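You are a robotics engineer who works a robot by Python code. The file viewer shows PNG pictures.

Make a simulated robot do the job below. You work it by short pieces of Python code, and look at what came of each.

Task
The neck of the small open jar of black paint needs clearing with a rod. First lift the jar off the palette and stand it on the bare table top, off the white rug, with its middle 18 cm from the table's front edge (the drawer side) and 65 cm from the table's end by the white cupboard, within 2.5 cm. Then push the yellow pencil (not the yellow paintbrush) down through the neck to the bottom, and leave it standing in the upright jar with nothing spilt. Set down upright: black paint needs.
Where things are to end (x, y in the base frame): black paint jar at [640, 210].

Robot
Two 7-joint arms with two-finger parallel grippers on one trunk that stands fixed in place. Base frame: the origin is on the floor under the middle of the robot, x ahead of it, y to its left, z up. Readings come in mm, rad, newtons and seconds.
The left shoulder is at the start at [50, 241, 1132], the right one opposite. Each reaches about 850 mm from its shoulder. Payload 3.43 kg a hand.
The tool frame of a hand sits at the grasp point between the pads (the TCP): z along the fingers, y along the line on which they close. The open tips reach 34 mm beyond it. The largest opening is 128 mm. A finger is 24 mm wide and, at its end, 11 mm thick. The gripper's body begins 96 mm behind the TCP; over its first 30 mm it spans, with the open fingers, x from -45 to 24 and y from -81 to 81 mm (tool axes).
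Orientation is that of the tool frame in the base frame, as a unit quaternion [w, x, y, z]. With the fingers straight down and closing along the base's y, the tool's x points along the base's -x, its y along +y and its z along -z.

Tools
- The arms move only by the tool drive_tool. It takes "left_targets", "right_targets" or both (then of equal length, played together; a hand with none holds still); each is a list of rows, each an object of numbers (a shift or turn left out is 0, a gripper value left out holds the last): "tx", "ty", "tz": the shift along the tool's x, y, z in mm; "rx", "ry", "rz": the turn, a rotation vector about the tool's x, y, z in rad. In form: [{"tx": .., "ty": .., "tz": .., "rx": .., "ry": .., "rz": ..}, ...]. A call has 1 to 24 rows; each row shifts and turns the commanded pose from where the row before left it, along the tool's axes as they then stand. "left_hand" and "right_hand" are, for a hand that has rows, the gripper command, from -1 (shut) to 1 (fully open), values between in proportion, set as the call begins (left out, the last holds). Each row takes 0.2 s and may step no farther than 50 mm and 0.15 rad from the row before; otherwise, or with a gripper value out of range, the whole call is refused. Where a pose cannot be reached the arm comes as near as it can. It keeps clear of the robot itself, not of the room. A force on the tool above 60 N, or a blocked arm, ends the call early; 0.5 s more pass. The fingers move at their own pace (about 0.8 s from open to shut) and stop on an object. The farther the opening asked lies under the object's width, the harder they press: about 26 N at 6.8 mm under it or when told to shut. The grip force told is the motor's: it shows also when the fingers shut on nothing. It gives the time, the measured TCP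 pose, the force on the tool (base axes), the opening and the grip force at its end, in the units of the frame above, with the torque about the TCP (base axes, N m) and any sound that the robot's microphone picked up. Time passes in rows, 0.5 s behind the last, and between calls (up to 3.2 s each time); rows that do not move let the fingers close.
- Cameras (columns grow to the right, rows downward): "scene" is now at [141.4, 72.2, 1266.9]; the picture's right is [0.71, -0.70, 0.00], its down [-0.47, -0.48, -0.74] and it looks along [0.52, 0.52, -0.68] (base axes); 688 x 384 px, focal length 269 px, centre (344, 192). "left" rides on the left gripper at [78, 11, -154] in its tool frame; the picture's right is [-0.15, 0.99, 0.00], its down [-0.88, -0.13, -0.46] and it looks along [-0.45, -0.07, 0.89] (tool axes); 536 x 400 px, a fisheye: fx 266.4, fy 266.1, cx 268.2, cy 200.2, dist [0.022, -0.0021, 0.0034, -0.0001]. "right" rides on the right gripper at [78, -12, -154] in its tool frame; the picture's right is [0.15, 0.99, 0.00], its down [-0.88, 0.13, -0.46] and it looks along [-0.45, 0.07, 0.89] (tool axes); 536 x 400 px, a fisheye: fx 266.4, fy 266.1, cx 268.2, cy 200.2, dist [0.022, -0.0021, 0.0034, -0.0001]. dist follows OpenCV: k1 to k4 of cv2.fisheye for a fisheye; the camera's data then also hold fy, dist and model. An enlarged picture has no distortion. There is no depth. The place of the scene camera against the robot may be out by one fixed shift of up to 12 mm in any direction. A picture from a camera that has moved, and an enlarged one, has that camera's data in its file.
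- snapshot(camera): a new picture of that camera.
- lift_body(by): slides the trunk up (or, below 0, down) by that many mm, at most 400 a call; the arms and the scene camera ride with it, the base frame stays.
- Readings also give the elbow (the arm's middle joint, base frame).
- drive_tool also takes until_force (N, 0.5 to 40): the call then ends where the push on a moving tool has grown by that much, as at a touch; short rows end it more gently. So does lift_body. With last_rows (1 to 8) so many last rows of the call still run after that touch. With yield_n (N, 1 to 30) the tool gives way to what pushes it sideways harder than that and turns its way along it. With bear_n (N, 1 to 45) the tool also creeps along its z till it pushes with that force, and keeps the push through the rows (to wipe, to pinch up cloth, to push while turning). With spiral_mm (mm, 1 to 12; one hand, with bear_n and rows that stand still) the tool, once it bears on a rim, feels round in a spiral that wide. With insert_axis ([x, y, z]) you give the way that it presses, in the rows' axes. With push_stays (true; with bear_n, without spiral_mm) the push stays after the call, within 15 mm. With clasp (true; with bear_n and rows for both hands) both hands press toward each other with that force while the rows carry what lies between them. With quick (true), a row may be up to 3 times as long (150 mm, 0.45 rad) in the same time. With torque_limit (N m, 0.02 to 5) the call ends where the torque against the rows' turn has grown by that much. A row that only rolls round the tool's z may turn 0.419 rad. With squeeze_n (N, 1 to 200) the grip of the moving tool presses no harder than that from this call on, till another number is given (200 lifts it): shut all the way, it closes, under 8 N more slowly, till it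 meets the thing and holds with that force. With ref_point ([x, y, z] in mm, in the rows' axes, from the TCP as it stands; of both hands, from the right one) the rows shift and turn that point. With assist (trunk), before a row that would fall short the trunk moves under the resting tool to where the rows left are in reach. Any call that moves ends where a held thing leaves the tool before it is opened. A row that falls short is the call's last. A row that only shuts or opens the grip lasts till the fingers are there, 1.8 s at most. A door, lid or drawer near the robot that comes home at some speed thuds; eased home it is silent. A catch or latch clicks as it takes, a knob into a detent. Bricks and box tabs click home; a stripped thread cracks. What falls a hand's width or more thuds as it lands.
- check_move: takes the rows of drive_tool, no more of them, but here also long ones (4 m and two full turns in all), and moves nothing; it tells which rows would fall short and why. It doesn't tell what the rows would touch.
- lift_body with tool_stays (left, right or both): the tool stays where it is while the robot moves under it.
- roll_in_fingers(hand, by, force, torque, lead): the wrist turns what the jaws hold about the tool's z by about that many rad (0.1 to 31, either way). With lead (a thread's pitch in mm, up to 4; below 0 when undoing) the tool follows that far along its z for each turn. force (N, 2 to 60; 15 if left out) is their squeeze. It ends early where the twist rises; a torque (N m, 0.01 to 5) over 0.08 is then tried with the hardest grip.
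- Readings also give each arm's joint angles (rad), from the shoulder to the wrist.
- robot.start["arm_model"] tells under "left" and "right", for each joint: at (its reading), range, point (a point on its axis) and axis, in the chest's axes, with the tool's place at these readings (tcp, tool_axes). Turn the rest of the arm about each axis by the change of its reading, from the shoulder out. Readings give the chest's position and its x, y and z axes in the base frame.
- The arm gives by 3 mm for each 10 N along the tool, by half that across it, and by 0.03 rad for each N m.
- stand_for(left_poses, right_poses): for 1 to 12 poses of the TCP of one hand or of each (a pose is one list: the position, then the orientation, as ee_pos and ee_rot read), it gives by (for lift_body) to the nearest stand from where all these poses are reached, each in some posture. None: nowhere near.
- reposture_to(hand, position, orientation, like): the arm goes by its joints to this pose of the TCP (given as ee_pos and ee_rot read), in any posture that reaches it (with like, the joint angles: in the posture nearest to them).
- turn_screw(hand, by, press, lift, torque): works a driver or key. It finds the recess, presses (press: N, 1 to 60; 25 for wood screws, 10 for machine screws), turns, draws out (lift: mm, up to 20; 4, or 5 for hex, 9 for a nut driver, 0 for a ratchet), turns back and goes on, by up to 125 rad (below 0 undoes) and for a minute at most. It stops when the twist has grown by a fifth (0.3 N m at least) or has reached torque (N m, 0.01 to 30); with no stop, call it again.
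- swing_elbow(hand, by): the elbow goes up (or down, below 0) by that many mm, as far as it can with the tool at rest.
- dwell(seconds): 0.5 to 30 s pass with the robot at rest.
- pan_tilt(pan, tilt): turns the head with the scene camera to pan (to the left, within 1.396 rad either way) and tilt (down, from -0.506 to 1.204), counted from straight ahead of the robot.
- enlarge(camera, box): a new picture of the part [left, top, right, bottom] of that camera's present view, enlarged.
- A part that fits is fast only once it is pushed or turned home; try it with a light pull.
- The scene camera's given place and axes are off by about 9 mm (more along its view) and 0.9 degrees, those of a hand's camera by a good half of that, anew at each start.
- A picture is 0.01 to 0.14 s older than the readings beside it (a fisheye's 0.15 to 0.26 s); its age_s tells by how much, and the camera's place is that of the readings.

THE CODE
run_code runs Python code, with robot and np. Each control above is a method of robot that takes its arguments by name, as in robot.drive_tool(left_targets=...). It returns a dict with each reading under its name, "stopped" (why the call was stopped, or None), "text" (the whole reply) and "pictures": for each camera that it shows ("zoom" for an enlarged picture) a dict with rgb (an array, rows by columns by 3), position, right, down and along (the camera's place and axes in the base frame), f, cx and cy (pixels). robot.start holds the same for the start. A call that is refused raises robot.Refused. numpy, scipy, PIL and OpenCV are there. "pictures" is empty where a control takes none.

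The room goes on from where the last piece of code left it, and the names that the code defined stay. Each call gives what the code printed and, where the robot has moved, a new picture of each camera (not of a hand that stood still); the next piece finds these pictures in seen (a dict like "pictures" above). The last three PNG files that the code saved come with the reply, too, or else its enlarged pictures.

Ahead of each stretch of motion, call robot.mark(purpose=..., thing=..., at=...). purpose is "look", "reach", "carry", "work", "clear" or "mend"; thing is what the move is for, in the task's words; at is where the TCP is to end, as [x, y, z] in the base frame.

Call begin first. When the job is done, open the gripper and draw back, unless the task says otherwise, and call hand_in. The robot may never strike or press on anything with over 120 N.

Request:
begin()

```text
The code runs in /workdir/runs/start0.
clock: 0.0
left_ee_pos: [383.5, 451.9, 1074.0]
left_ee_rot: [0.0, 0.0, 1.0, -0.001]
left_ft_force: [0.3, -0.6, -0.5]
left_torque: [-0.02, 0.01, -0.03]
left_opening: 128.1
left_grip_force: 0.0
left_joint angles: [-0.159, 2.042, 0.346, 1.702, 2.054, -1.66, 0.274]
left_elbow: [94.1, 513.3, 1273.8]
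right_ee_pos: [367.8, 63.0, 1121.4]
right_ee_rot: [0.0, -0.001, 1.0, -0.001]
right_ft_force: [0.3, 0.4, 0.4]
right_torque: [-0.03, 0.04, 0.01]
right_opening: 128.1
right_grip_force: 0.0
right_joint angles: [1.946, -0.016, -1.267, 1.395, -1.232, 1.909, -1.616]
right_elbow: [334.5, -217.2, 1247.8]
trunk travel left (down, up): [-304.0, 98.0]
chest position: [-0.2, 0.9, 1133.8]
chest axes: [[1.0, 0.0004, 0.0], [-0.0004, 1.0, 0.0], [0.0, 0.0, 1.0]]
head pan, tilt: [0.791, 0.742]
at 0 s; pictures: scene, right, left
```

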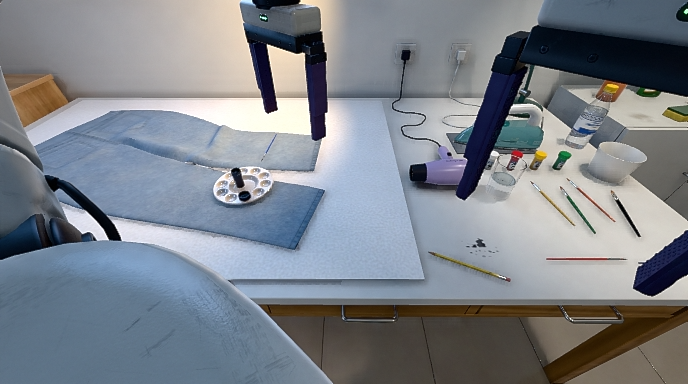

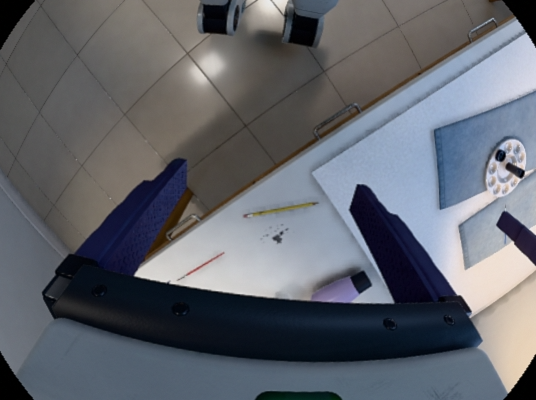

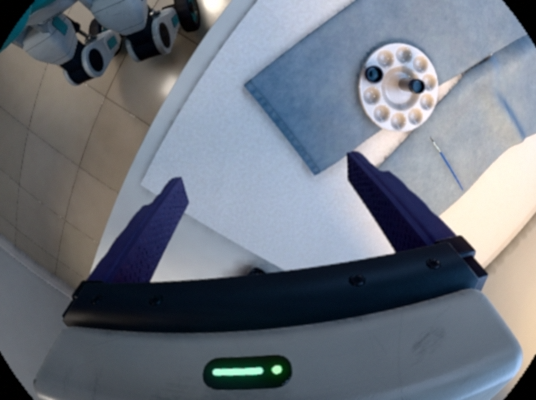

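```python
import pprint
print(robot.start.keys())
for k,v in robot.start['pictures'].items():
    print(k,{a:b for a,b in v.items() if a!='rgb'})
pprint.pprint(robot.start['arm_model'])
Z={}
Z['s_pal']=robot.enlarge(camera='scene',box=[200,155,290,215])['pictures']['zoom']
Z['s_pen']=robot.enlarge(camera='scene',box=[415,225,530,295])['pictures']['zoom']
Z['l_pal']=robot.enlarge(camera='left',box=[345,35,455,140])['pictures']['zoom']
for k,v in Z.items():
    print(k,v['rgb'].shape,{a:b for a,b in v.items() if a!='rgb'})
```

```text
dict_keys(['stopped', 'text', 'clock', 'left_ee_pos', 'left_ee_rot', 'left_ft_force', 'left_torque', 'left_opening', 'left_grip_force', 'left_joint angles', 'left_elbow', 'right_ee_pos', 'right_ee_rot', 'right_ft_force', 'right_torque', 'right_opening', 'right_grip_force', 'right_joint angles', 'right_elbow', 'trunk travel left (down, up)', 'chest position', 'chest axes', 'head pan, tilt', 'pictures', 'arm_model'])
scene {'position': array([ 141.4,   72.2, 1266.9]), 'right': array([ 0.711 , -0.7032,  0.    ]), 'down': array([-0.475 , -0.4802, -0.7374]), 'along': array([ 0.5185,  0.5243, -0.6755]), 'f': 269.3, 'cx': 344.0, 'cy': 192.0, 'age_s': 0.017}
right {'position': array([ 288.5,   50.4, 1274.8]), 'right': array([-1.473e-01,  9.891e-01, -9.000e-04]), 'down': array([0.8804, 0.1316, 0.4556]), 'along': array([ 0.4508,  0.0663, -0.8902]), 'f': 266.4, 'cx': 268.2, 'cy': 200.2, 'fy': 266.1, 'dist': array([ 0.022 , -0.0021,  0.0034, -0.0001]), 'model': 'fisheye', 'age_s': 0.218}
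left {'position': array([ 306. ,  460.6, 1227.9]), 'right': array([ 1.464e-01,  9.892e-01, -5.000e-04]), 'down': array([ 0.8804, -0.13  ,  0.4561]), 'along': array([ 0.4511, -0.0672, -0.89  ]), 'f': 266.4, 'cx': 268.2, 'cy': 200.2, 'fy': 266.1, 'dist': array([ 0.022 , -0.0021,  0.0034, -0.0001]), 'model': 'fisheye', 'age_s': 0.229}
{'left': {'at': [-0.159, 2.04134, 0.34575, 1.70205, 2.0546, -1.66016, 0.27384],
          'axis': [[0.0, -1.0, 0.0],
                   [0.9874, 0.0, -0.1584],
                   [-0.0718, -0.8913, -0.4477],
                   [0.2017, 0.4266, -0.8817],
                   [-0.959, 0.269, -0.0893],
                   [-0.27, -0.9629, -0.0001],
                   [-0.0001, -0.0001, 1.0]],
          'point': [[50.0, 176.8, 0.0],
                    [50.0, 241.2, 0.0],
                    [56.7, 324.0, 41.6],
                    [91.8, 514.4, 141.8],
                    [187.8, 505.8, 159.6],
                    [383.5, 451.0, 177.8],
                    [383.5, 451.0, 122.8]],
          'range': [[-1.15192, 2.96706],
                    [-0.40143, 2.56563],
                    [-2.56563, 2.56563],
                    [0.03491, 2.51327],
                    [-2.86234, 2.86234],
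                    [-2.00713, 2.00713],
                    [-3.00197, 3.00197]],
          'slides': [False, False, False, False, False, False, False],
          'tcp': [383.5, 451.0, -58.2],
          'tool_axes': [[-1.0, -0.0004, -0.0001],
                        [-0.0004, 1.0, 0.0001],
                        [0.0001, 0.0001, -1.0]]},
 'right': {'at': [1.94639,
                  -0.01606,
                  -1.26781,
                  1.39399,
                  -1.2322,
                  1.90887,
                  -1.61565],
           'axis': [[0.0, -1.0, 0.0],
                    [0.3668, 0.0, -0.9303],
                    [0.9302, 0.0161, 0.3668],
                    [-0.3457, -0.2983, 0.8897],
                    [0.0418, 0.9423, 0.3322],
                    [-0.999, 0.0443, 0.0],
                    [0.0001, 0.0005, -1.0]],
           'point': [[50.0, -176.7, 0.0],
                     [50.0, -241.1, 0.0],
                     [136.5, -239.7, 34.1],
                     [335.9, -217.1, 119.1],
                     [358.6, -129.7, 157.3],
                     [367.2, 62.6, 225.1],
                     [367.2, 62.6, 170.1]],
           'range': [[-1.15192, 2.96706],
                     [-0.40143, 2.56563],
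                     [-2.56563, 2.56563],
                     [0.03491, 2.51327],
                     [-2.86234, 2.86234],
                     [-2.00713, 2.00713],
                     [-3.00197, 3.00197]],
           'slides': [False, False, False, False, False, False, False],
           'tcp': [367.2, 62.7, -10.9],
           'tool_axes': [[-1.0, -0.0005, -0.0001],
                         [-0.0005, 1.0, 0.0005],
                         [0.0001, 0.0005, -1.0]]}}
s_pal (384, 688, 3) {'position': array([ 141.4,   72.2, 1266.9]), 'right': array([ 0.711 , -0.7032,  0.    ]), 'down': array([-0.475 , -0.4802, -0.7374]), 'along': array([ 0.5185,  0.5243, -0.6755]), 'f': 1723.6, 'cx': 977.6, 'cy': 236.8, 'age_s': 0.017}
s_pen (384, 688, 3) {'position': array([ 141.4,   72.2, 1266.9]), 'right': array([ 0.711 , -0.7032,  0.    ]), 'down': array([-0.475 , -0.4802, -0.7374]), 'along': array([ 0.5185,  0.5243, -0.6755]), 'f': 1477.4, 'cx': -360.9, 'cy': -181.0, 'age_s': 0.017}
l_pal (536, 536, 3) {'position': array([ 306. ,  460.6, 1227.9]), 'right': array([ 1.464e-01,  9.892e-01, -5.000e-04]), 'down': array([ 0.8804, -0.13  ,  0.4561]), 'along': array([ 0.4511, -0.0672, -0.89  ]), 'f': 788.0, 'cx': -237.5, 'cy': 703.1, 'age_s': 0.229}
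at 0 s; pictures: 002_zoom.png, 003_zoom.png, 004_zoom.png
```

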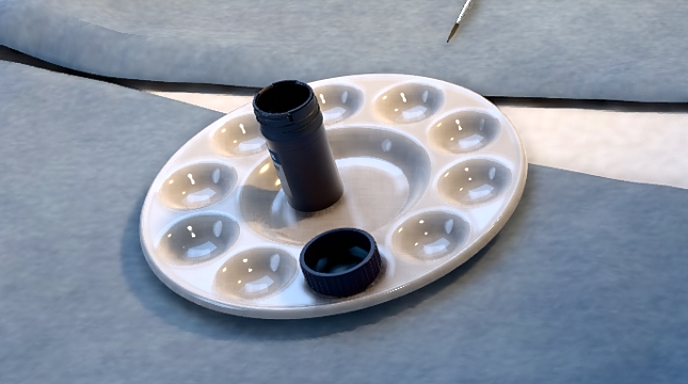

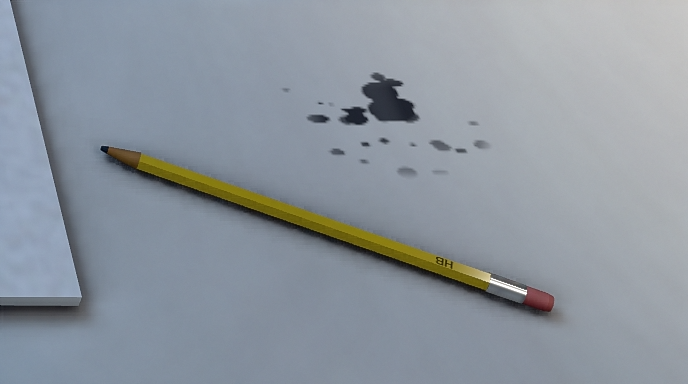

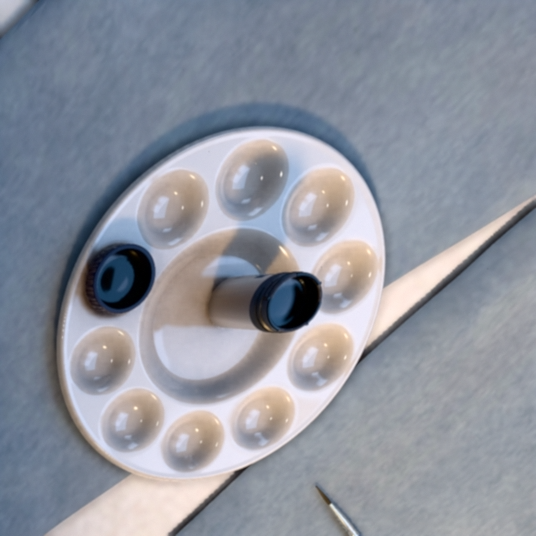

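```python
Z['r_pen']=robot.enlarge(camera='right',box=[235,165,335,255])['pictures']['zoom']
Z['r_pal']=robot.enlarge(camera='right',box=[470,130,536,205])['pictures']['zoom']
Z['s_right']=robot.enlarge(camera='scene',box=[380,120,688,320])['pictures']['zoom']
for k,v in Z.items():
    print(k,v['rgb'].shape,{a:b for a,b in v.items() if a!='rgb'})
```

```text
s_pal (384, 688, 3) {'position': array([ 141.4,   72.2, 1266.9]), 'right': array([ 0.711 , -0.7032,  0.    ]), 'down': array([-0.475 , -0.4802, -0.7374]), 'along': array([ 0.5185,  0.5243, -0.6755]), 'f': 1723.6, 'cx': 977.6, 'cy': 236.8, 'age_s': 0.017}
s_pen (384, 688, 3) {'position': array([ 141.4,   72.2, 1266.9]), 'right': array([ 0.711 , -0.7032,  0.    ]), 'down': array([-0.475 , -0.4802, -0.7374]), 'along': array([ 0.5185,  0.5243, -0.6755]), 'f': 1477.4, 'cx': -360.9, 'cy': -181.0, 'age_s': 0.017}
l_pal (536, 536, 3) {'position': array([ 306. ,  460.6, 1227.9]), 'right': array([ 1.464e-01,  9.892e-01, -5.000e-04]), 'down': array([ 0.8804, -0.13  ,  0.4561]), 'along': array([ 0.4511, -0.0672, -0.89  ]), 'f': 788.0, 'cx': -237.5, 'cy': 703.1, 'age_s': 0.229}
r_pen (536, 536, 3) {'position': array([ 288.5,   50.4, 1274.8]), 'right': array([-1.473e-01,  9.891e-01, -9.000e-04]), 'down': array([0.8804, 0.1316, 0.4556]), 'along': array([ 0.4508,  0.0663, -0.8902]), 'f': 1387.6, 'cx': 175.8, 'cy': 214.0, 'age_s': 0.218}
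r_pal (536, 536, 3) {'position': array([ 288.5,   50.4, 1274.8]), 'right': array([-1.473e-01,  9.891e-01, -9.000e-04]), 'down': array([0.8804, 0.1316, 0.4556]), 'along': array([ 0.4508,  0.0663, -0.8902]), 'f': 853.5, 'cx': -792.8, 'cy': 430.8, 'age_s': 0.218}
s_right (384, 688, 3) {'position': array([ 141.4,   72.2, 1266.9]), 'right': array([ 0.711 , -0.7032,  0.    ]), 'down': array([-0.475 , -0.4802, -0.7374]), 'along': array([ 0.5185,  0.5243, -0.6755]), 'f': 517.1, 'cx': 27.5, 'cy': 138.2, 'age_s': 0.017}
at 0 s; pictures: 005_zoom.png, 006_zoom.png, 007_zoom.png
```

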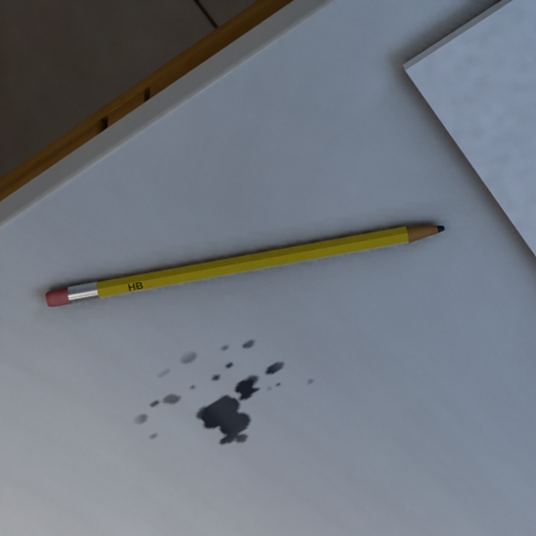

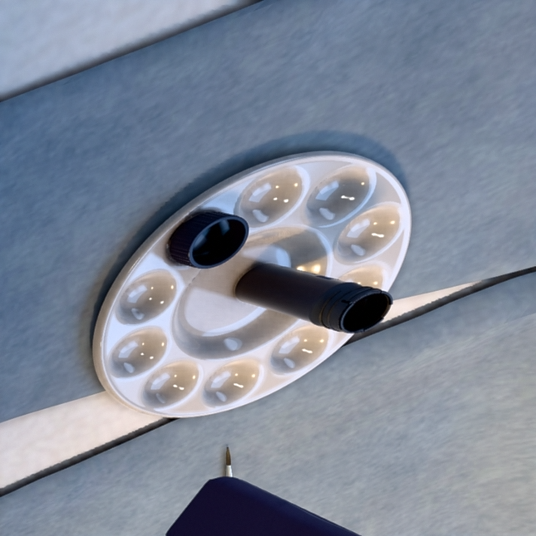

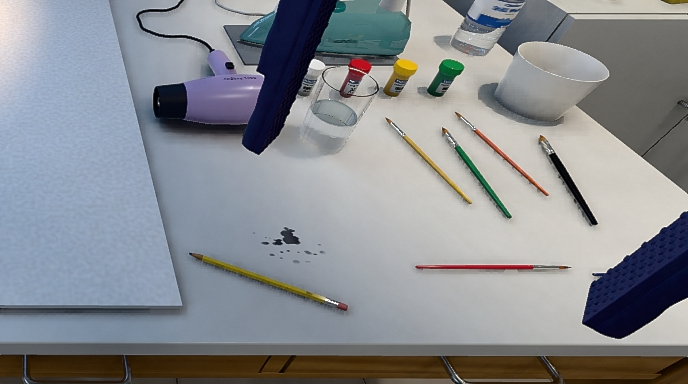

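```python
import cv2
from PIL import Image, ImageDraw
from scipy.spatial.transform import Rotation as Rot
def ray(c,u,v):
    if c.get('model')=='fisheye':
        K=np.array([[c['f'],0,c['cx']],[0,c['fy'],c['cy']],[0,0,1.]])
        p=cv2.fisheye.undistortPoints(np.array([[[u,v]]],float),K,np.array(c['dist'],float))[0,0]
        x,y=p
    else:
        x=(u-c['cx'])/c['f'];y=(v-c['cy'])/c['f']
    d=x*np.array(c['right'])+y*np.array(c['down'])+np.array(c['along'])
    return np.array(c['position'],float),d/np.linalg.norm(d)
def proj(c,P):
    d=np.array(P,float)-c['position']
    x,y,z=d@c['right'],d@c['down'],d@c['along']
    if c.get('model')=='fisheye':
        r=np.hypot(x,y);th=np.arctan2(r,z);k=c['dist']
        td=th*(1+k[0]*th**2+k[1]*th**4+k[2]*th**6+k[3]*th**8)
        return np.array([c['cx']+c['f']*td*x/r,c['cy']+c['fy']*td*y/r])
    return np.array([c['cx']+c['f']*x/z,c['cy']+c['f']*y/z])
def tri(*obs):
    A=np.zeros((3,3));b=np.zeros(3);rs=[]
    for c,u,v in obs:
        o,d=ray(c,u,v);M=np.eye(3)-np.outer(d,d);A+=M;b+=M@o;rs.append((o,M))
    P=np.linalg.solve(A,b)
    return P,[round(float(np.linalg.norm(M@(P-o))),1) for o,M in rs]
def onz(c,u,v,z):
    o,d=ray(c,u,v);return o+d*(z-o[2])/d[2]
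np.set_printoptions(precision=1,suppress=True)
S0=robot.start['pictures']
print('jar top',tri((Z['s_pal'],283,97),(Z['l_pal'],294,302),(Z['r_pal'],366,311)))
print('jar top LR',tri((Z['l_pal'],294,302),(Z['r_pal'],366,311)))
print('jar top LS',tri((Z['l_pal'],294,302),(Z['s_pal'],283,97)))
print('lid top',tri((Z['s_pal'],339,252),(Z['l_pal'],125,277),(Z['r_pal'],219,241)))
print('lid top LR',tri((Z['l_pal'],125,277),(Z['r_pal'],219,241)))
print('brush tip',tri((Z['s_pal'],448,42),(Z['l_pal'],316,485),(Z['r_pal'],227,445)))
print('pen tip',tri((Z['s_pen'],101,148),(Z['r_pen'],445,228)))
print('pen end',tri((Z['s_pen'],553,303),(Z['r_pen'],46,298)))
print('stain',tri((Z['s_pen'],318,118),(Z['r_pen'],275,368)))
print('stain',tri((Z['s_pen'],407,171),(Z['r_pen'],189,357)))
print('rug corner',tri((Z['s_pen'],81,297),(Z['r_pen'],405,67),(S0['left'],141,183)))
print('rug corner LR',tri((Z['r_pen'],405,67),(S0['left'],141,183)))
```

```text
jar top (array([345.1, 706.4, 814.7]), [7.6, 1.7, 8.7])
jar top LR (array([344.8, 696. , 831.2]), [2.8, 2.8])
jar top LS (array([345.5, 713.6, 800.8]), [0.9, 0.9])
lid top (array([324.5, 641.3, 779.8]), [7.9, 1.8, 8.6])
lid top LR (array([324.7, 634.8, 795.3]), [2.6, 2.6])
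brush tip (array([451.8, 768.8, 757. ]), [7.7, 2.1, 9.1])
pen tip (array([553.8, 205.5, 725.2]), [5.9, 5.9])
pen end (array([620. ,  35.2, 721.2]), [3.6, 3.6])
stain (array([646.1, 146.8, 713.8]), [5.0, 5.0])
stain (array([645.6, 105.3, 715. ]), [4.5, 4.5])
rug corner (array([470.7, 166.2, 750.1]), [4.7, 5.8, 1.7])
rug corner LR (array([469.7, 169.4, 756.3]), [2.7, 2.7])
at 0 s; pictures: none, as the robot has not moved
```

```python
Z['s_lf']=robot.enlarge(camera='scene',box=[235,80,360,150])['pictures']['zoom']
Z['s_rf1']=robot.enlarge(camera='scene',box=[415,145,530,209])['pictures']['zoom']
Z['s_rf2']=robot.enlarge(camera='scene',box=[573,240,688,304])['pictures']['zoom']
```

```text
at 0 s; pictures: 008_zoom.png, 009_zoom.png, 010_zoom.png
```

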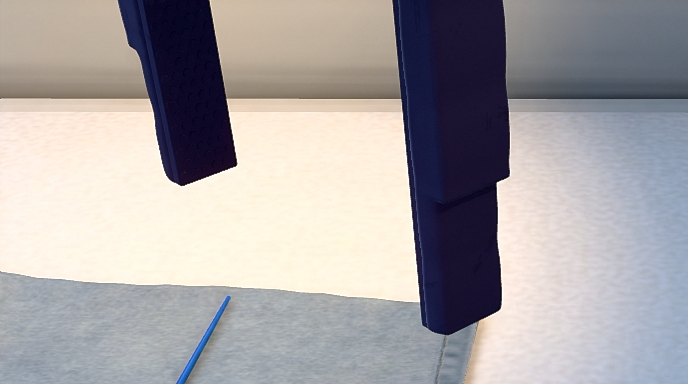

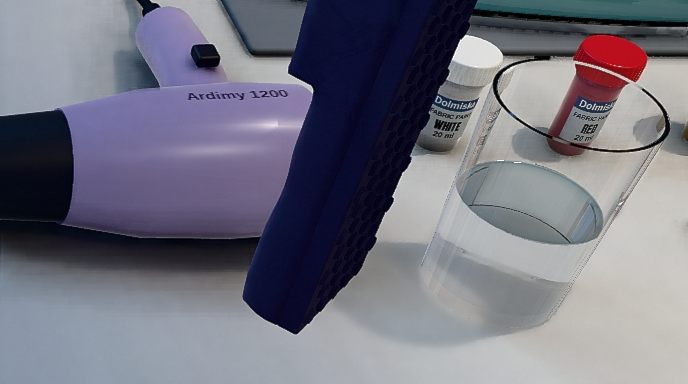

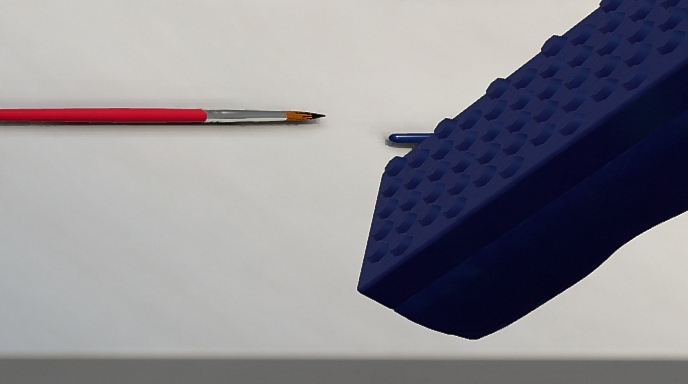

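```python
Z['l_f1']=robot.enlarge(camera='left',box=[120,150,220,250])['pictures']['zoom']
Z['l_f2']=robot.enlarge(camera='left',box=[300,120,400,220])['pictures']['zoom']
Z['l_mid']=robot.enlarge(camera='left',box=[130,20,430,300])['pictures']['zoom']
```

```text
at 0 s; pictures: 011_zoom.png, 012_zoom.png, 013_zoom.png
```

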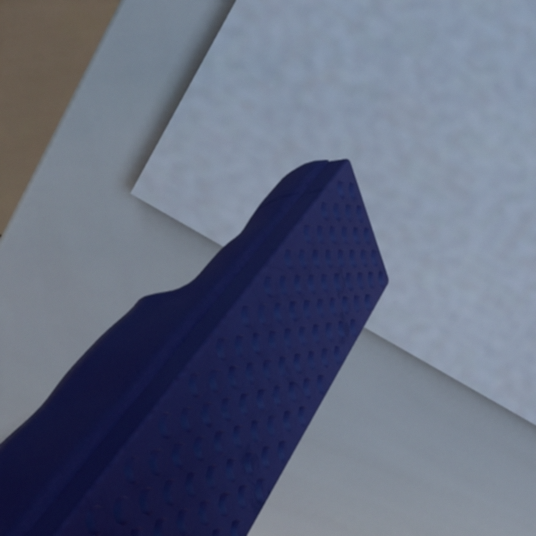

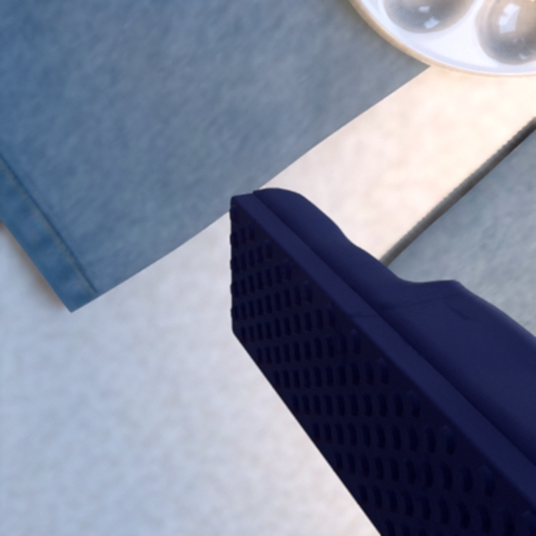

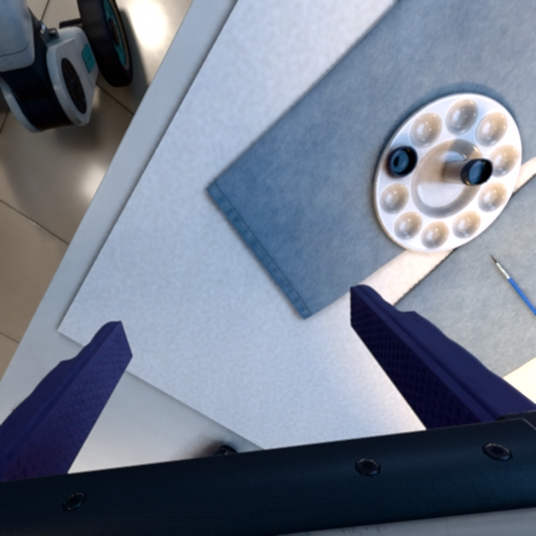

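```python
Z['r_f1']=robot.enlarge(camera='right',box=[130,140,230,240])['pictures']['zoom']
Z['r_f2']=robot.enlarge(camera='right',box=[305,150,405,250])['pictures']['zoom']
Z['r_jeans']=robot.enlarge(camera='right',box=[400,110,536,280])['pictures']['zoom']
```

```text
at 0 s; pictures: 014_zoom.png, 015_zoom.png, 016_zoom.png
```

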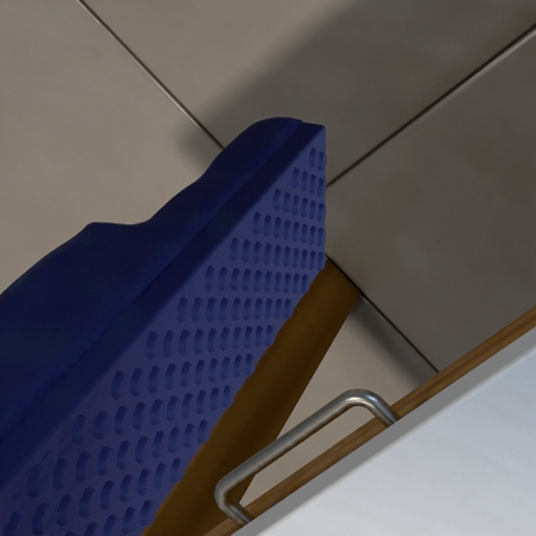

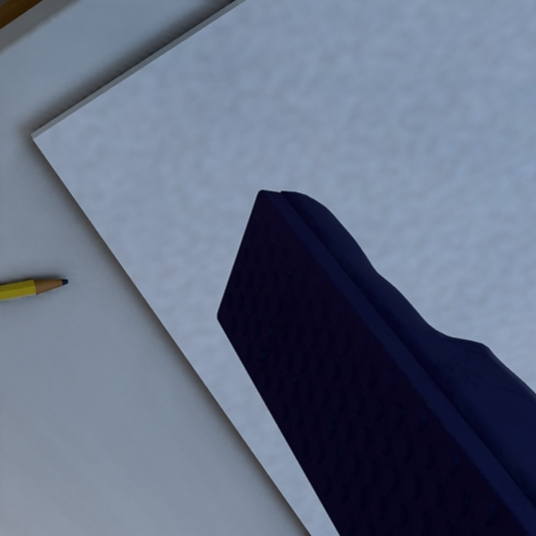

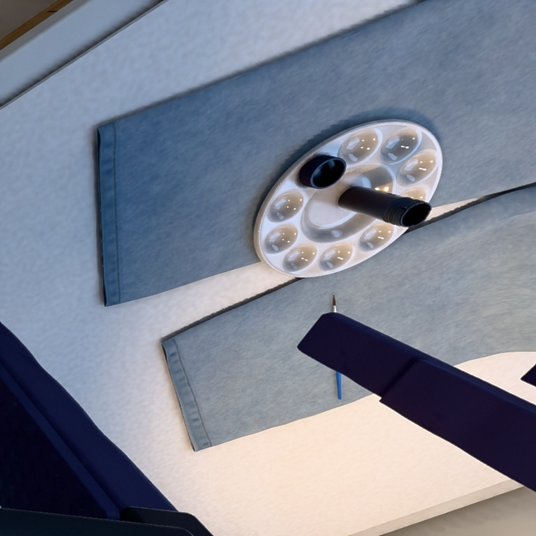

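```python
Z['s_jeans']=robot.enlarge(camera='scene',box=[200,120,440,254])['pictures']['zoom']
Z['s_floor']=robot.enlarge(camera='scene',box=[300,260,530,384])['pictures']['zoom']
Z['r_floor']=robot.enlarge(camera='right',box=[220,30,400,200])['pictures']['zoom']
```

```text
at 0 s; pictures: 017_zoom.png, 018_zoom.png, 019_zoom.png
```

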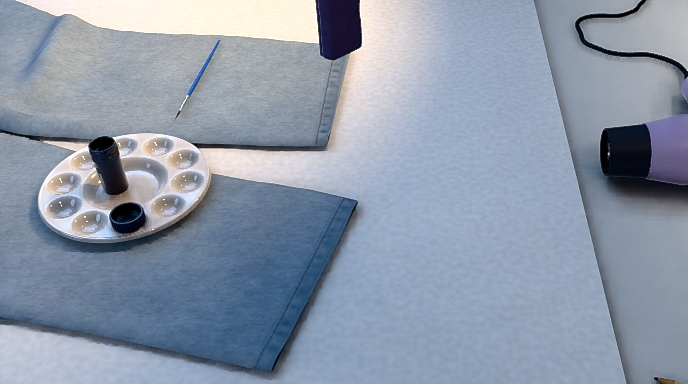

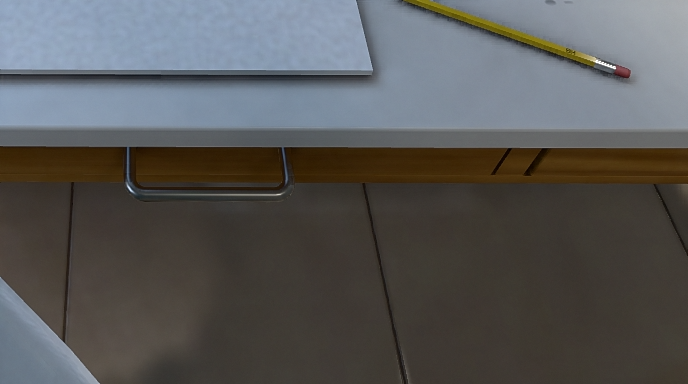

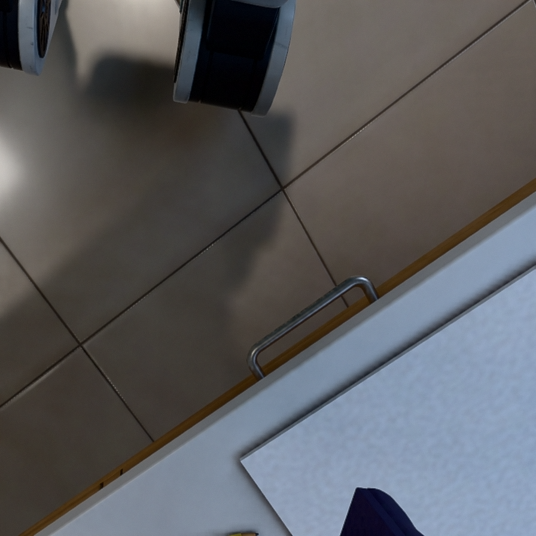

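```python
from scipy.optimize import least_squares
def qR(q): return Rot.from_quat([q[1],q[2],q[3],q[0]]).as_matrix()
def Rq(R):
    q=Rot.from_matrix(R).as_quat();return [float(q[3]),float(q[0]),float(q[1]),float(q[2])]
def pose(r,h): return np.array(r[h+'_ee_pos'],float),qR(r[h+'_ee_rot'])
def corr(c,p):
    B=np.array([c['right'],c['down'],c['along']]).T
    B2=B@Rot.from_rotvec(p[3:6]).as_matrix()
    d=dict(c);d['position']=np.array(c['position'])+B@p[:3];d['right'],d['down'],d['along']=B2.T
    return d
pL,RL=pose(robot.start,'left');pR,RR=pose(robot.start,'right')
known=[('l_f1',348,158,'L',1,-1),('l_f1',389,281,'L',-1,-1),('l_f2',231,197,'L',1,1),('l_f2',233,331,'L',-1,1),
('r_f1',325,125,'R',1,-1),('r_f1',326,264,'R',-1,-1),('r_f2',260,190,'R',1,1),('r_f2',217,318,'R',-1,1),
('s_lf',183,186,'L',1,1),('s_lf',237,166,'L',-1,1),('s_rf2',358,291,'R',1,-1),('s_rf2',385,170,'R',-1,-1),('s_rf1',296,335,'R',1,1),('s_lf',422,325,'L',1,-1)]
pts={'jar':[('s_pal',283,97),('l_pal',294,302),('r_pal',366,311)],
'lid':[('s_pal',339,252),('l_pal',125,277),('r_pal',219,241)],
'btip':[('s_pal',448,42),('l_pal',316,485),('r_pal',227,445)],
'bend':[('s_lf',229,296),('r_jeans',340,399),('L0',463,189)],
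'ptip':[('s_pen',101,148),('r_pen',445,228)],
'pend':[('s_pen',553,303),('r_pen',46,298)],
'st1':[('s_pen',318,118),('r_pen',275,368)],
'st2':[('s_pen',407,171),('r_pen',189,357)],
'st3':[('s_pen',473,123),('r_pen',154,436)],
'rug':[('s_pen',81,297),('r_pen',406,68),('l_f1',131,193)],
'j1':[('s_jeans',272,371),('r_jeans',98,127),('l_mid',207,189)],
'j2':[('s_jeans',358,201),('r_jeans',105,306),('l_f2',72,311)],
'j3':[('s_jeans',327,147),('r_jeans',162,341)],
}
Z['L0']=S0['left']
names=list(pts)
ci={'s':0,'l':1,'L':1,'r':2}
def res(x):
    cp=x[:18].reshape(3,6);g=x[18:21];P=x[21:].reshape(-1,3);r=[]
    for i,(a,b) in enumerate([(7,0.011),(3.5,0.006),(3.5,0.006)]):
        r+=list(cp[i,:3]/a)+list(cp[i,3:]/b)
    r+=list((g-[11.5,64,34])/[1.5,0.7,0.7])
    for k,u,v,h,sx,sy in known:
        p,R=(pL,RL) if h=='L' else (pR,RR)
        c=corr(Z[k],cp[ci[k[0]]])
        r+=list((proj(c,p+R@(g*[sx,sy,1]))-[u,v])/c['f']/(0.003 if k[0]=='s' else 0.0015))
    for j,n in enumerate(names):
        for k,u,v in pts[n]:
            c=corr(Z[k],cp[ci[k[0]]]);r+=list((proj(c,P[j])-[u,v])/1.3)
    return np.array(r)
x0=np.r_[np.zeros(18),12,64,34,np.concatenate([tri(*[(Z[k],u,v) for k,u,v in pts[n]])[0] for n in names])]
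s=least_squares(res,x0,x_scale='jac')
print(s.cost,len(s.fun))
np.set_printoptions(precision=3,suppress=True)
CP=s.x[:18].reshape(3,6);print(CP,s.x[18:21])
sd=np.sqrt(np.diag(np.linalg.inv(s.jac.T@s.jac)))
print(sd[:18].reshape(3,6))
for j,n in enumerate(names): print(n,s.x[21+3*j:24+3*j].round(1),sd[21+3*j:24+3*j].round(1))
print(s.fun.round(1))
```

```text
9.397422556129365 115
[[-5.079 -2.994 -2.567  0.008  0.001  0.001]
 [ 4.155  1.044 -1.073  0.001  0.005  0.006]
 [-2.778 -2.942  4.414 -0.     0.004 -0.004]] [11.698 64.778 33.886]
[[1.558 1.282 0.913 0.003 0.003 0.003]
 [1.016 0.886 1.167 0.004 0.004 0.002]
 [0.512 0.789 1.174 0.004 0.002 0.001]]
jar [345.5 716.6 811.6] [1.2 2.9 3. ]
lid [324.8 651.  775.8] [1.3 2.3 2.7]
btip [453.  778.4 755.4] [2.  4.3 4. ]
bend [590.2 892.9 755.3] [4.6 9.1 6.4]
ptip [545.  204.6 740. ] [2.8 1.4 4.6]
pend [603.5  39.3 744.7] [3.9 1.  5.4]
st1 [629.  146.4 736.9] [4.2 1.3 5.6]
st2 [627.7 106.5 739.2] [4.2 1.1 5.7]
st3 [675.6  97.3 736.1] [5.3 1.2 6.4]
rug [473.2 169.9 747.6] [1.6 0.9 2.6]
j1 [320.8 423.6 752.1] [1.4 1.7 2.8]
j2 [509.7 529.7 751.8] [1.8 1.7 2.8]
j3 [543.8 619.3 753.9] [5.2 8.5 8. ]
[-0.7 -0.4 -0.4  0.8  0.1  0.1  1.2  0.3 -0.3  0.2  0.8  1.  -0.8 -0.8
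  1.3 -0.   0.6 -0.7  0.1  1.1 -0.2  0.2  0.  -0.2 -0.1  0.2 -0.4 -0.1
  0.6  0.6  0.6 -0.7  0.2  0.  -0.4 -0.  -0.7 -0.4 -0.3  0.3 -0.5 -0.1
 -0.  -0.2  0.2  0.4  0.2  0.  -0.3  0.8  0.2  0.2 -0.5  0.2  0.1 -0.8
 -0.  -0.3  0.6 -0.2  0.   0.1  0.2 -0.  -0.2  0.2  0.4  0.  -0.   0.
 -0.4  0.2  0.6 -0.3 -0.5 -0.6 -0.3  0.3  0.3  0.5  0.2 -0.  -0.1 -0.1
 -0.   0.1  0.1  0.1  0.  -0.1 -0.1 -0.2 -0.1  0.3 -0.1  0.1  0.1  0.
 -0.3 -0.4  0.3  0.1  0.5 -0.2  0.2  0.2  0.1  0.2 -0.1  0.   0.  -0.1
 -0.3 -0.2 -0.2]
at 0 s; pictures: none, as the robot has not moved
```

```python
np.set_printoptions(precision=1,suppress=True)
def C(k): return corr(Z[k],CP[ci[k[0]]])
def circ(d,c,cen,r,col,sc=1):
    a=np.linspace(0,2*np.pi,40)
    for t in a:
        p=proj(c,np.array(cen)+r*np.array([np.cos(t),np.sin(t),0]))*sc
        d.ellipse([p[0]-.8,p[1]-.8,p[0]+.8,p[1]+.8],fill=col)
ims=[]
for k,box in [('s_pal',(210,50,390,230)),('l_pal',(180,210,360,390)),('r_pal',(220,200,400,380))]:
    im=Image.fromarray(Z[k]['rgb']);im=im.resize((im.width*3,im.height*3),Image.BICUBIC);d=ImageDraw.Draw(im)
    circ(d,C(k),[345.5,716.6,811.6],12.5,'red',3);circ(d,C(k),[345.5,716.6,754],12.5,'lime',3)
    ims.append(np.array(im.crop([b*3 for b in box])))
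Image.fromarray(np.hstack(ims)).save('ov.png')
Z['s0']=S0['scene']
e1=onz(C('s_floor'),10,128,740);e2=onz(C('s_floor'),680,130,740)
t=(e2-e1)/np.linalg.norm(e2-e1);n=np.array([-t[1],t[0],0]);T=np.array([640,210,740.])
print(e1,e2,t,(T-e1)@n)
e3=onz(C('s_right'),600,124,740);e4=onz(C('s_right'),686,192,740)
print(e3,e4,(e3-T)@t,(e4-T)@t)
im=Image.fromarray(S0['scene']['rgb']).resize((1376,768),Image.BICUBIC);d=ImageDraw.Draw(im)
circ(d,C('s0'),T,12.5,'red',2);circ(d,C('s0'),T,25,'lime',2);im.save('ov2.png')
print('dryer',onz(C('s_right'),158,115,755),onz(C('s_right'),240,123,755),'glass',onz(C('s_right'),325,138,740))
print('rug edge',onz(C('s_pen'),81,297,747),onz(C('s_pen'),10,0,747))
print('red brush',onz(C('s_right'),416,267,742),onz(C('s_right'),570,267,742))
```

```text
[264.4 322.  740. ] [588.4  -1.3 740. ] [ 0.7 -0.7  0. ] 185.9963496885102
[1218.9 -119.1  740. ] [1117.4 -221.2  740. ] 642.2775747388804 642.4620008291831
dryer [724.5 377.2 755. ] [797.9 277.1 755. ] glass [876.9 173.5 740. ]
rug edge [473.5 170.1 747. ] [581.1 277.7 747. ]
red brush [719.   2. 742.] [ 849.8 -127.7  742. ]
at 0 s; pictures: ov.png, ov2.png
```

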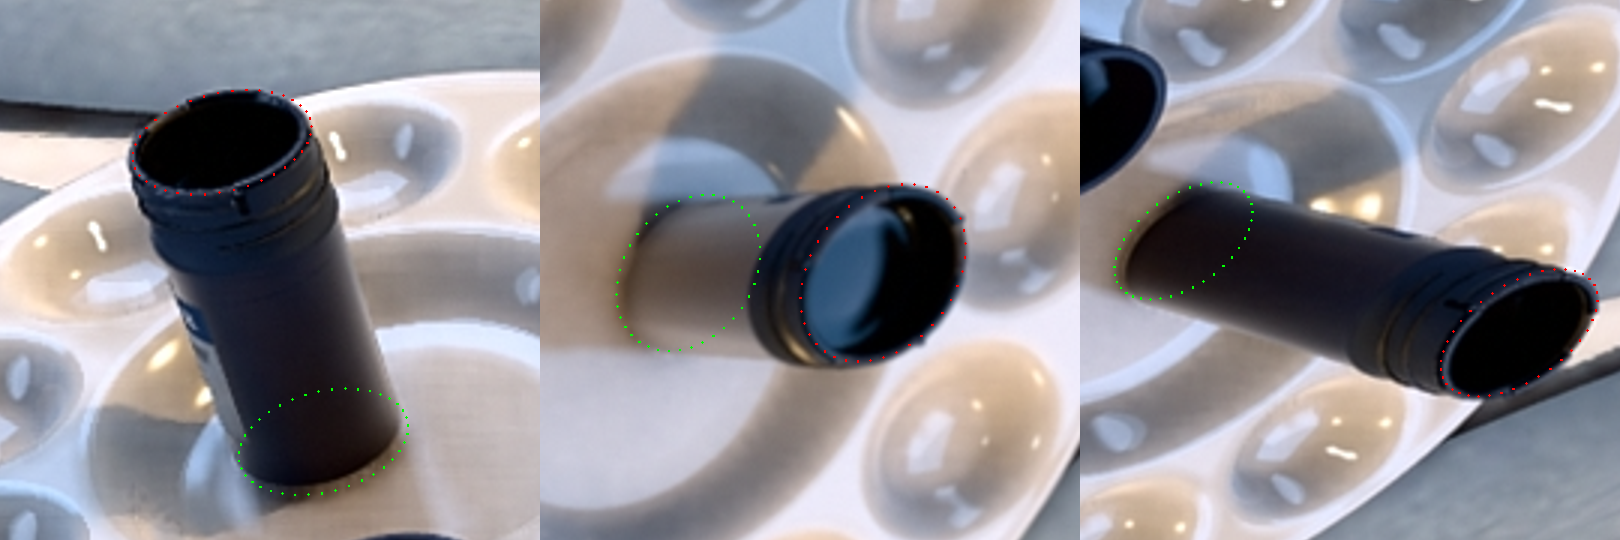

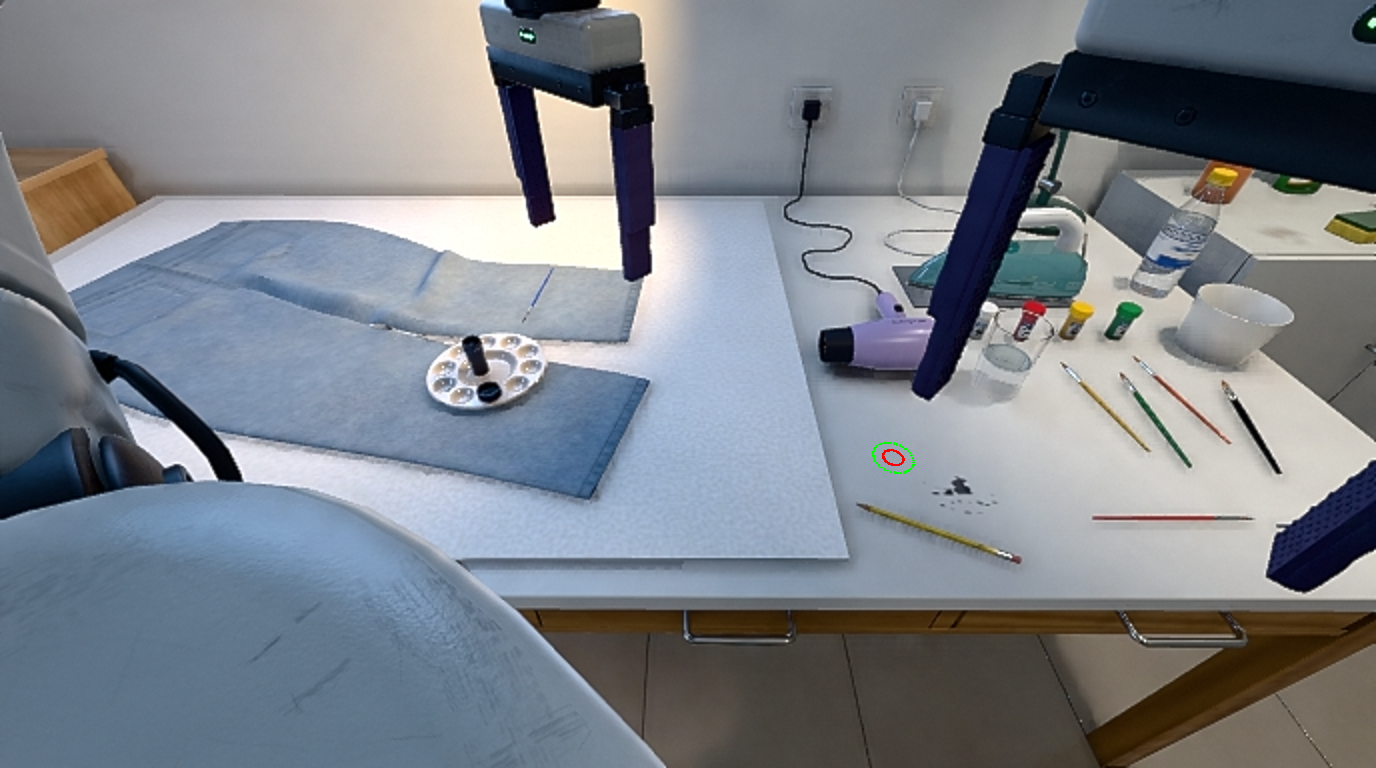

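```python
from scipy.spatial.transform import Slerp
from scipy.special import comb
R0=np.diag([-1.,1,-1])
def ori(az,pitch):
    # fingers lean by pitch toward azimuth az (deg); camera is behind/below for pitch>0
    return Rot.from_euler('z',az,degrees=True).as_matrix()@Rot.from_euler('y',-pitch,degrees=True).as_matrix()@R0
def torows(poses):
    rows=[]
    for (p0,A),(p1,B) in zip(poses[:-1],poses[1:]):
        t=A.T@(p1-p0);r=Rot.from_matrix(A.T@B).as_rotvec()
        rows.append(dict(zip(['tx','ty','tz','rx','ry','rz'],map(float,np.r_[t,r]))))
    return rows
def ease(n,ramp=0.3):
    u=(np.arange(n)+.5)/n;v=np.minimum(1,np.minimum(u,1-u)/ramp) if ramp else np.ones(n)
    return np.r_[0,np.cumsum(v)/v.sum()]
def bez(ctrl,A,B,n,ramp=0.3,rot=(0,1)):
    ctrl=np.array(ctrl,float);m=len(ctrl)-1;u=np.linspace(0,1,400)
    P=sum(comb(m,i)*(u**i*(1-u)**(m-i))[:,None]*ctrl[i] for i in range(m+1))
    L=np.r_[0,np.cumsum(np.linalg.norm(np.diff(P,axis=0),axis=1))];L=L/L[-1] if L[-1]>1e-6 else u
    sl=Slerp([0,1],Rot.from_matrix([A,B]));out=[]
    for s_ in ease(n,ramp):
        out.append((np.array([np.interp(s_,L,P[:,i]) for i in range(3)]),sl(np.clip((s_-rot[0])/(rot[1]-rot[0]),0,1)).as_matrix()))
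    return out
def mx(rows): return (round(max(np.linalg.norm([r['tx'],r['ty'],r['tz']]) for r in rows),1),round(max(np.linalg.norm([r['rx'],r['ry'],r['rz']]) for r in rows),3))
JAR=np.array([345.5,716.6,811.6])
RG=ori(35,35);pG=JAR-[0,0,18]-20*RG[:,2]
pPre=pG-75*RG[:,2]+[0,0,10]
RP=ori(-25,35);pP=np.array([640,210,740+56-18.])-20*RP[:,2]
seq=[(pL,RL),(pPre,RG),(pG,RG),(pG+[0,0,80],RG),(pP+[0,0,80],RP),(pP,RP)]
print(pG,pPre,pP)
print(robot.check_move(left_targets=torows(seq))['text'])
tip=np.array([545,204.6,743.5]);end=np.array([603.5,39.3,743.5]);td=(tip-end)/np.linalg.norm(tip-end)
az=np.degrees(np.arctan2(-td[1],-td[0]));print(az,np.linalg.norm(tip-end))
for a in (20,30,40):
  for az2 in (10,35):
    Rg=ori(az,-a);g=end+45*td;pg=g-Rg@[-7,0,32]
    Ri=ori(az2,90-a);pi=np.array([640,210,742+130.])-Ri@[-7,0,32]
    seq=[(pR,RR),(pg-80*Rg[:,2],Rg),(pg,Rg),(pg+[0,0,80],Rg),(pi+[0,0,90],Ri),(pi,Ri)]
    print(a,az2,robot.check_move(right_targets=torows(seq))['text'])
```

```text
[336.1 710.  810. ] [300.9 685.3 881.4] [629.6 214.8 794.4]
every row is in reach
-70.51102696453344 175.3463429900949
20 10 right hand would fall short: row 1, 2, 3, 4, 5 (row 1: the arm would meet the robot's body; short by 12.0 mm and 0.035 rad; the last pose is in reach with the trunk moved by -200.0 mm; with assist the robot looks for a place from which the rows are in reach)
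20 35 right hand would fall short: row 1, 2, 3, 5 (row 1: the arm would meet the robot's body; short by 12.0 mm and 0.035 rad; another posture of the arm reaches the last pose; with assist the robot looks for a place from which the rows are in reach)
30 10 right hand would fall short: row 1, 2, 3, 4, 5 (row 1: the arm is stretched; short by 20.0 mm and 0.07 rad; no clear posture reaches the last pose from here; it does with the tool turned by [0.052, 0.192, 0.157] rad about the base axes; with assist the robot looks for a place from which the rows are in reach)
30 35 right hand would fall short: row 1, 2, 3 (row 1: the arm is stretched; short by 20.0 mm and 0.07 rad; another posture of the arm reaches the last pose; with assist the robot looks for a place from which the rows are in reach)
40 10 right hand would fall short: row 1, 2, 3, 4, 5 (row 1: the arm is stretched; short by 37.0 mm and 0.14 rad; no clear posture reaches the last pose from here; it does with the tool turned by [0.157, 0.035, 0.192] rad about the base axes; with assist the robot looks for a place from which the rows are in reach)
40 35 right hand would fall short: row 1, 2, 3, 4 (row 1: the arm is stretched; short by 37.0 mm and 0.14 rad; another posture of the arm reaches the last pose; with assist the robot looks for a place from which the rows are in reach)
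at 0 s; pictures: scene
```

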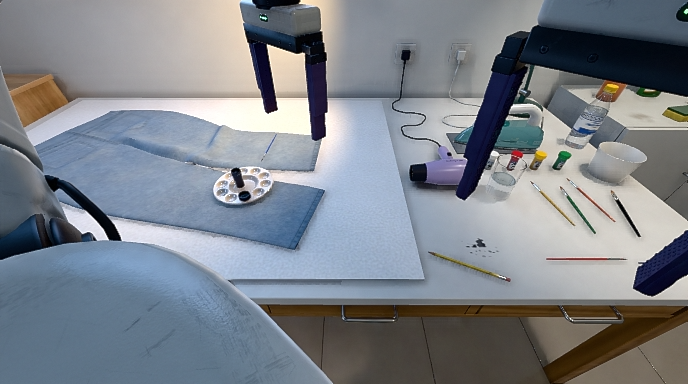

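```python
pR2=np.array([400,-170,1020.]);RR2=ori(45,20)
for a,az2 in ((0,-45),(0,-30),(5,-45)):
    Rg=ori(az,-a);g=end+42*td;pg=g-Rg@[0,0,31]
    Ri=ori(az2,85-a);pi=np.array([640,210,742+133.])-Ri@[0,0,31]
    seq=[(pL,RL),(pPre,RG),(pG,RG),(pG+[0,0,80],RG),(pP+[0,0,80],RP),(pP,RP),(pP-70*RP[:,2],RP),(pg-60*Rg[:,2],Rg),(pg,Rg),(pg+[0,0,80],Rg),(pi+[0,0,90],Ri),(pi,Ri),(pi-80*Ri[:,2],Ri)]
    print(a,az2,robot.check_move(left_targets=torows(seq))['text'])
    sr=[(pR,RR)]*4+[(pR2,RR2)]*(len(seq)-4)
    print('   both:',robot.check_move(left_targets=torows(seq),right_targets=torows(sr))['text'])
```

```text
0 -45 every row is in reach
   both: every row is in reach
0 -30 every row is in reach
   both: every row is in reach
5 -45 every row is in reach
   both: every row is in reach
at 0 s; pictures: scene
```

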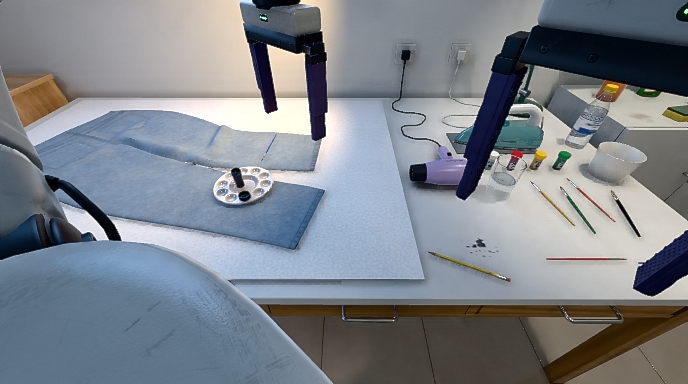

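```python
def op(mm): return mm/64-1
def brief(r,h='left'):
    print('t',r['clock'],'stopped',r['stopped'],'pos',r[h+'_ee_pos'],'F',r[h+'_ft_force'],'T',r[h+'_torque'],'open',r[h+'_opening'],'grip',r[h+'_grip_force'],'elbow',r[h+'_elbow'])
robot.mark(purpose='reach',thing='black paint jar',at=[float(v) for v in pG])
path=bez([pL,(pL+pPre)/2+[-10,20,30],pPre-60*RG[:,2]+[0,0,20],pPre],RL,RG,13,rot=(0,0.92))
rows=torows(path);print(mx(rows))
r=robot.drive_tool(left_targets=rows,left_hand=op(54));print(r['text'])
cur=path[-1]
p,R=pose(r,'left');print(p-cur[0],Rot.from_matrix(R.T@cur[1]).as_rotvec()*1000)
c=robot.snapshot(camera='left')['pictures']['left'];Z['L1']=c
u=proj(C('L1'),JAR-[0,0,25]);print(u)
Z['l_jar1']=robot.enlarge(camera='left',box=[int(u[0]-50),int(u[1]-50),int(u[0]+50),int(u[1]+50)])['pictures']['zoom']
Z['l_pal1']=robot.enlarge(camera='left',box=[int(u[0]-130),int(u[1]-130),int(u[0]+130),int(u[1]+130)])['pictures']['zoom']
im=Image.fromarray(Z['l_jar1']['rgb']).resize((1072,1072),Image.BICUBIC);d=ImageDraw.Draw(im)
circ(d,C('l_jar1'),JAR,12.3,'red',2);circ(d,C('l_jar1'),JAR-[0,0,56],12.3,'lime',2);im.save('ov.png')
Image.fromarray(Z['l_pal1']['rgb']).save('ov2.png')
```

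```text
(np.float64(35.9), np.float64(0.102))
clock: 3.4
left_ee_pos: [299.9, 683.1, 882.2]
left_ee_rot: [0.286, -0.288, 0.909, 0.091]
left_ft_force: [-0.8, 0.7, -0.3]
left_torque: [0.0, 0.0, 0.0]
left_opening: 53.9
left_grip_force: 0.0
left_joint angles: [0.848, 2.108, -1.412, 1.869, 1.367, -0.476, 0.67]
left_elbow: [-52.7, 519.6, 1228.4]
right_ee_pos: [367.9, 62.9, 1121.4]
right_ee_rot: [0.0, 0.0, 1.0, -0.001]
right_ft_force: [-0.2, 0.2, 0.1]
right_torque: [0.0, 0.0, 0.03]
right_opening: 128.1
right_grip_force: 0.0
right_joint angles: [1.948, -0.016, -1.267, 1.393, -1.232, 1.909, -1.616]
right_elbow: [334.5, -217.2, 1247.8]
left joints allow a turn about the tool's z of: [6.283, -2.443]
trunk travel left (down, up): [-304.0, 98.0]
chest position: [-0.2, 0.9, 1133.5]
chest axes: [[1.0, 0.0, 0.0], [0.0, 1.0, 0.0001], [0.0, -0.0001, 1.0]]
head pan, tilt: [0.791, 0.742]
[-1.  -2.2  0.8] [ 2.3 -1.   2.1]
[262.2 144.8]
at 3 s; pictures: scene, left, ov.png, ov2.png
```

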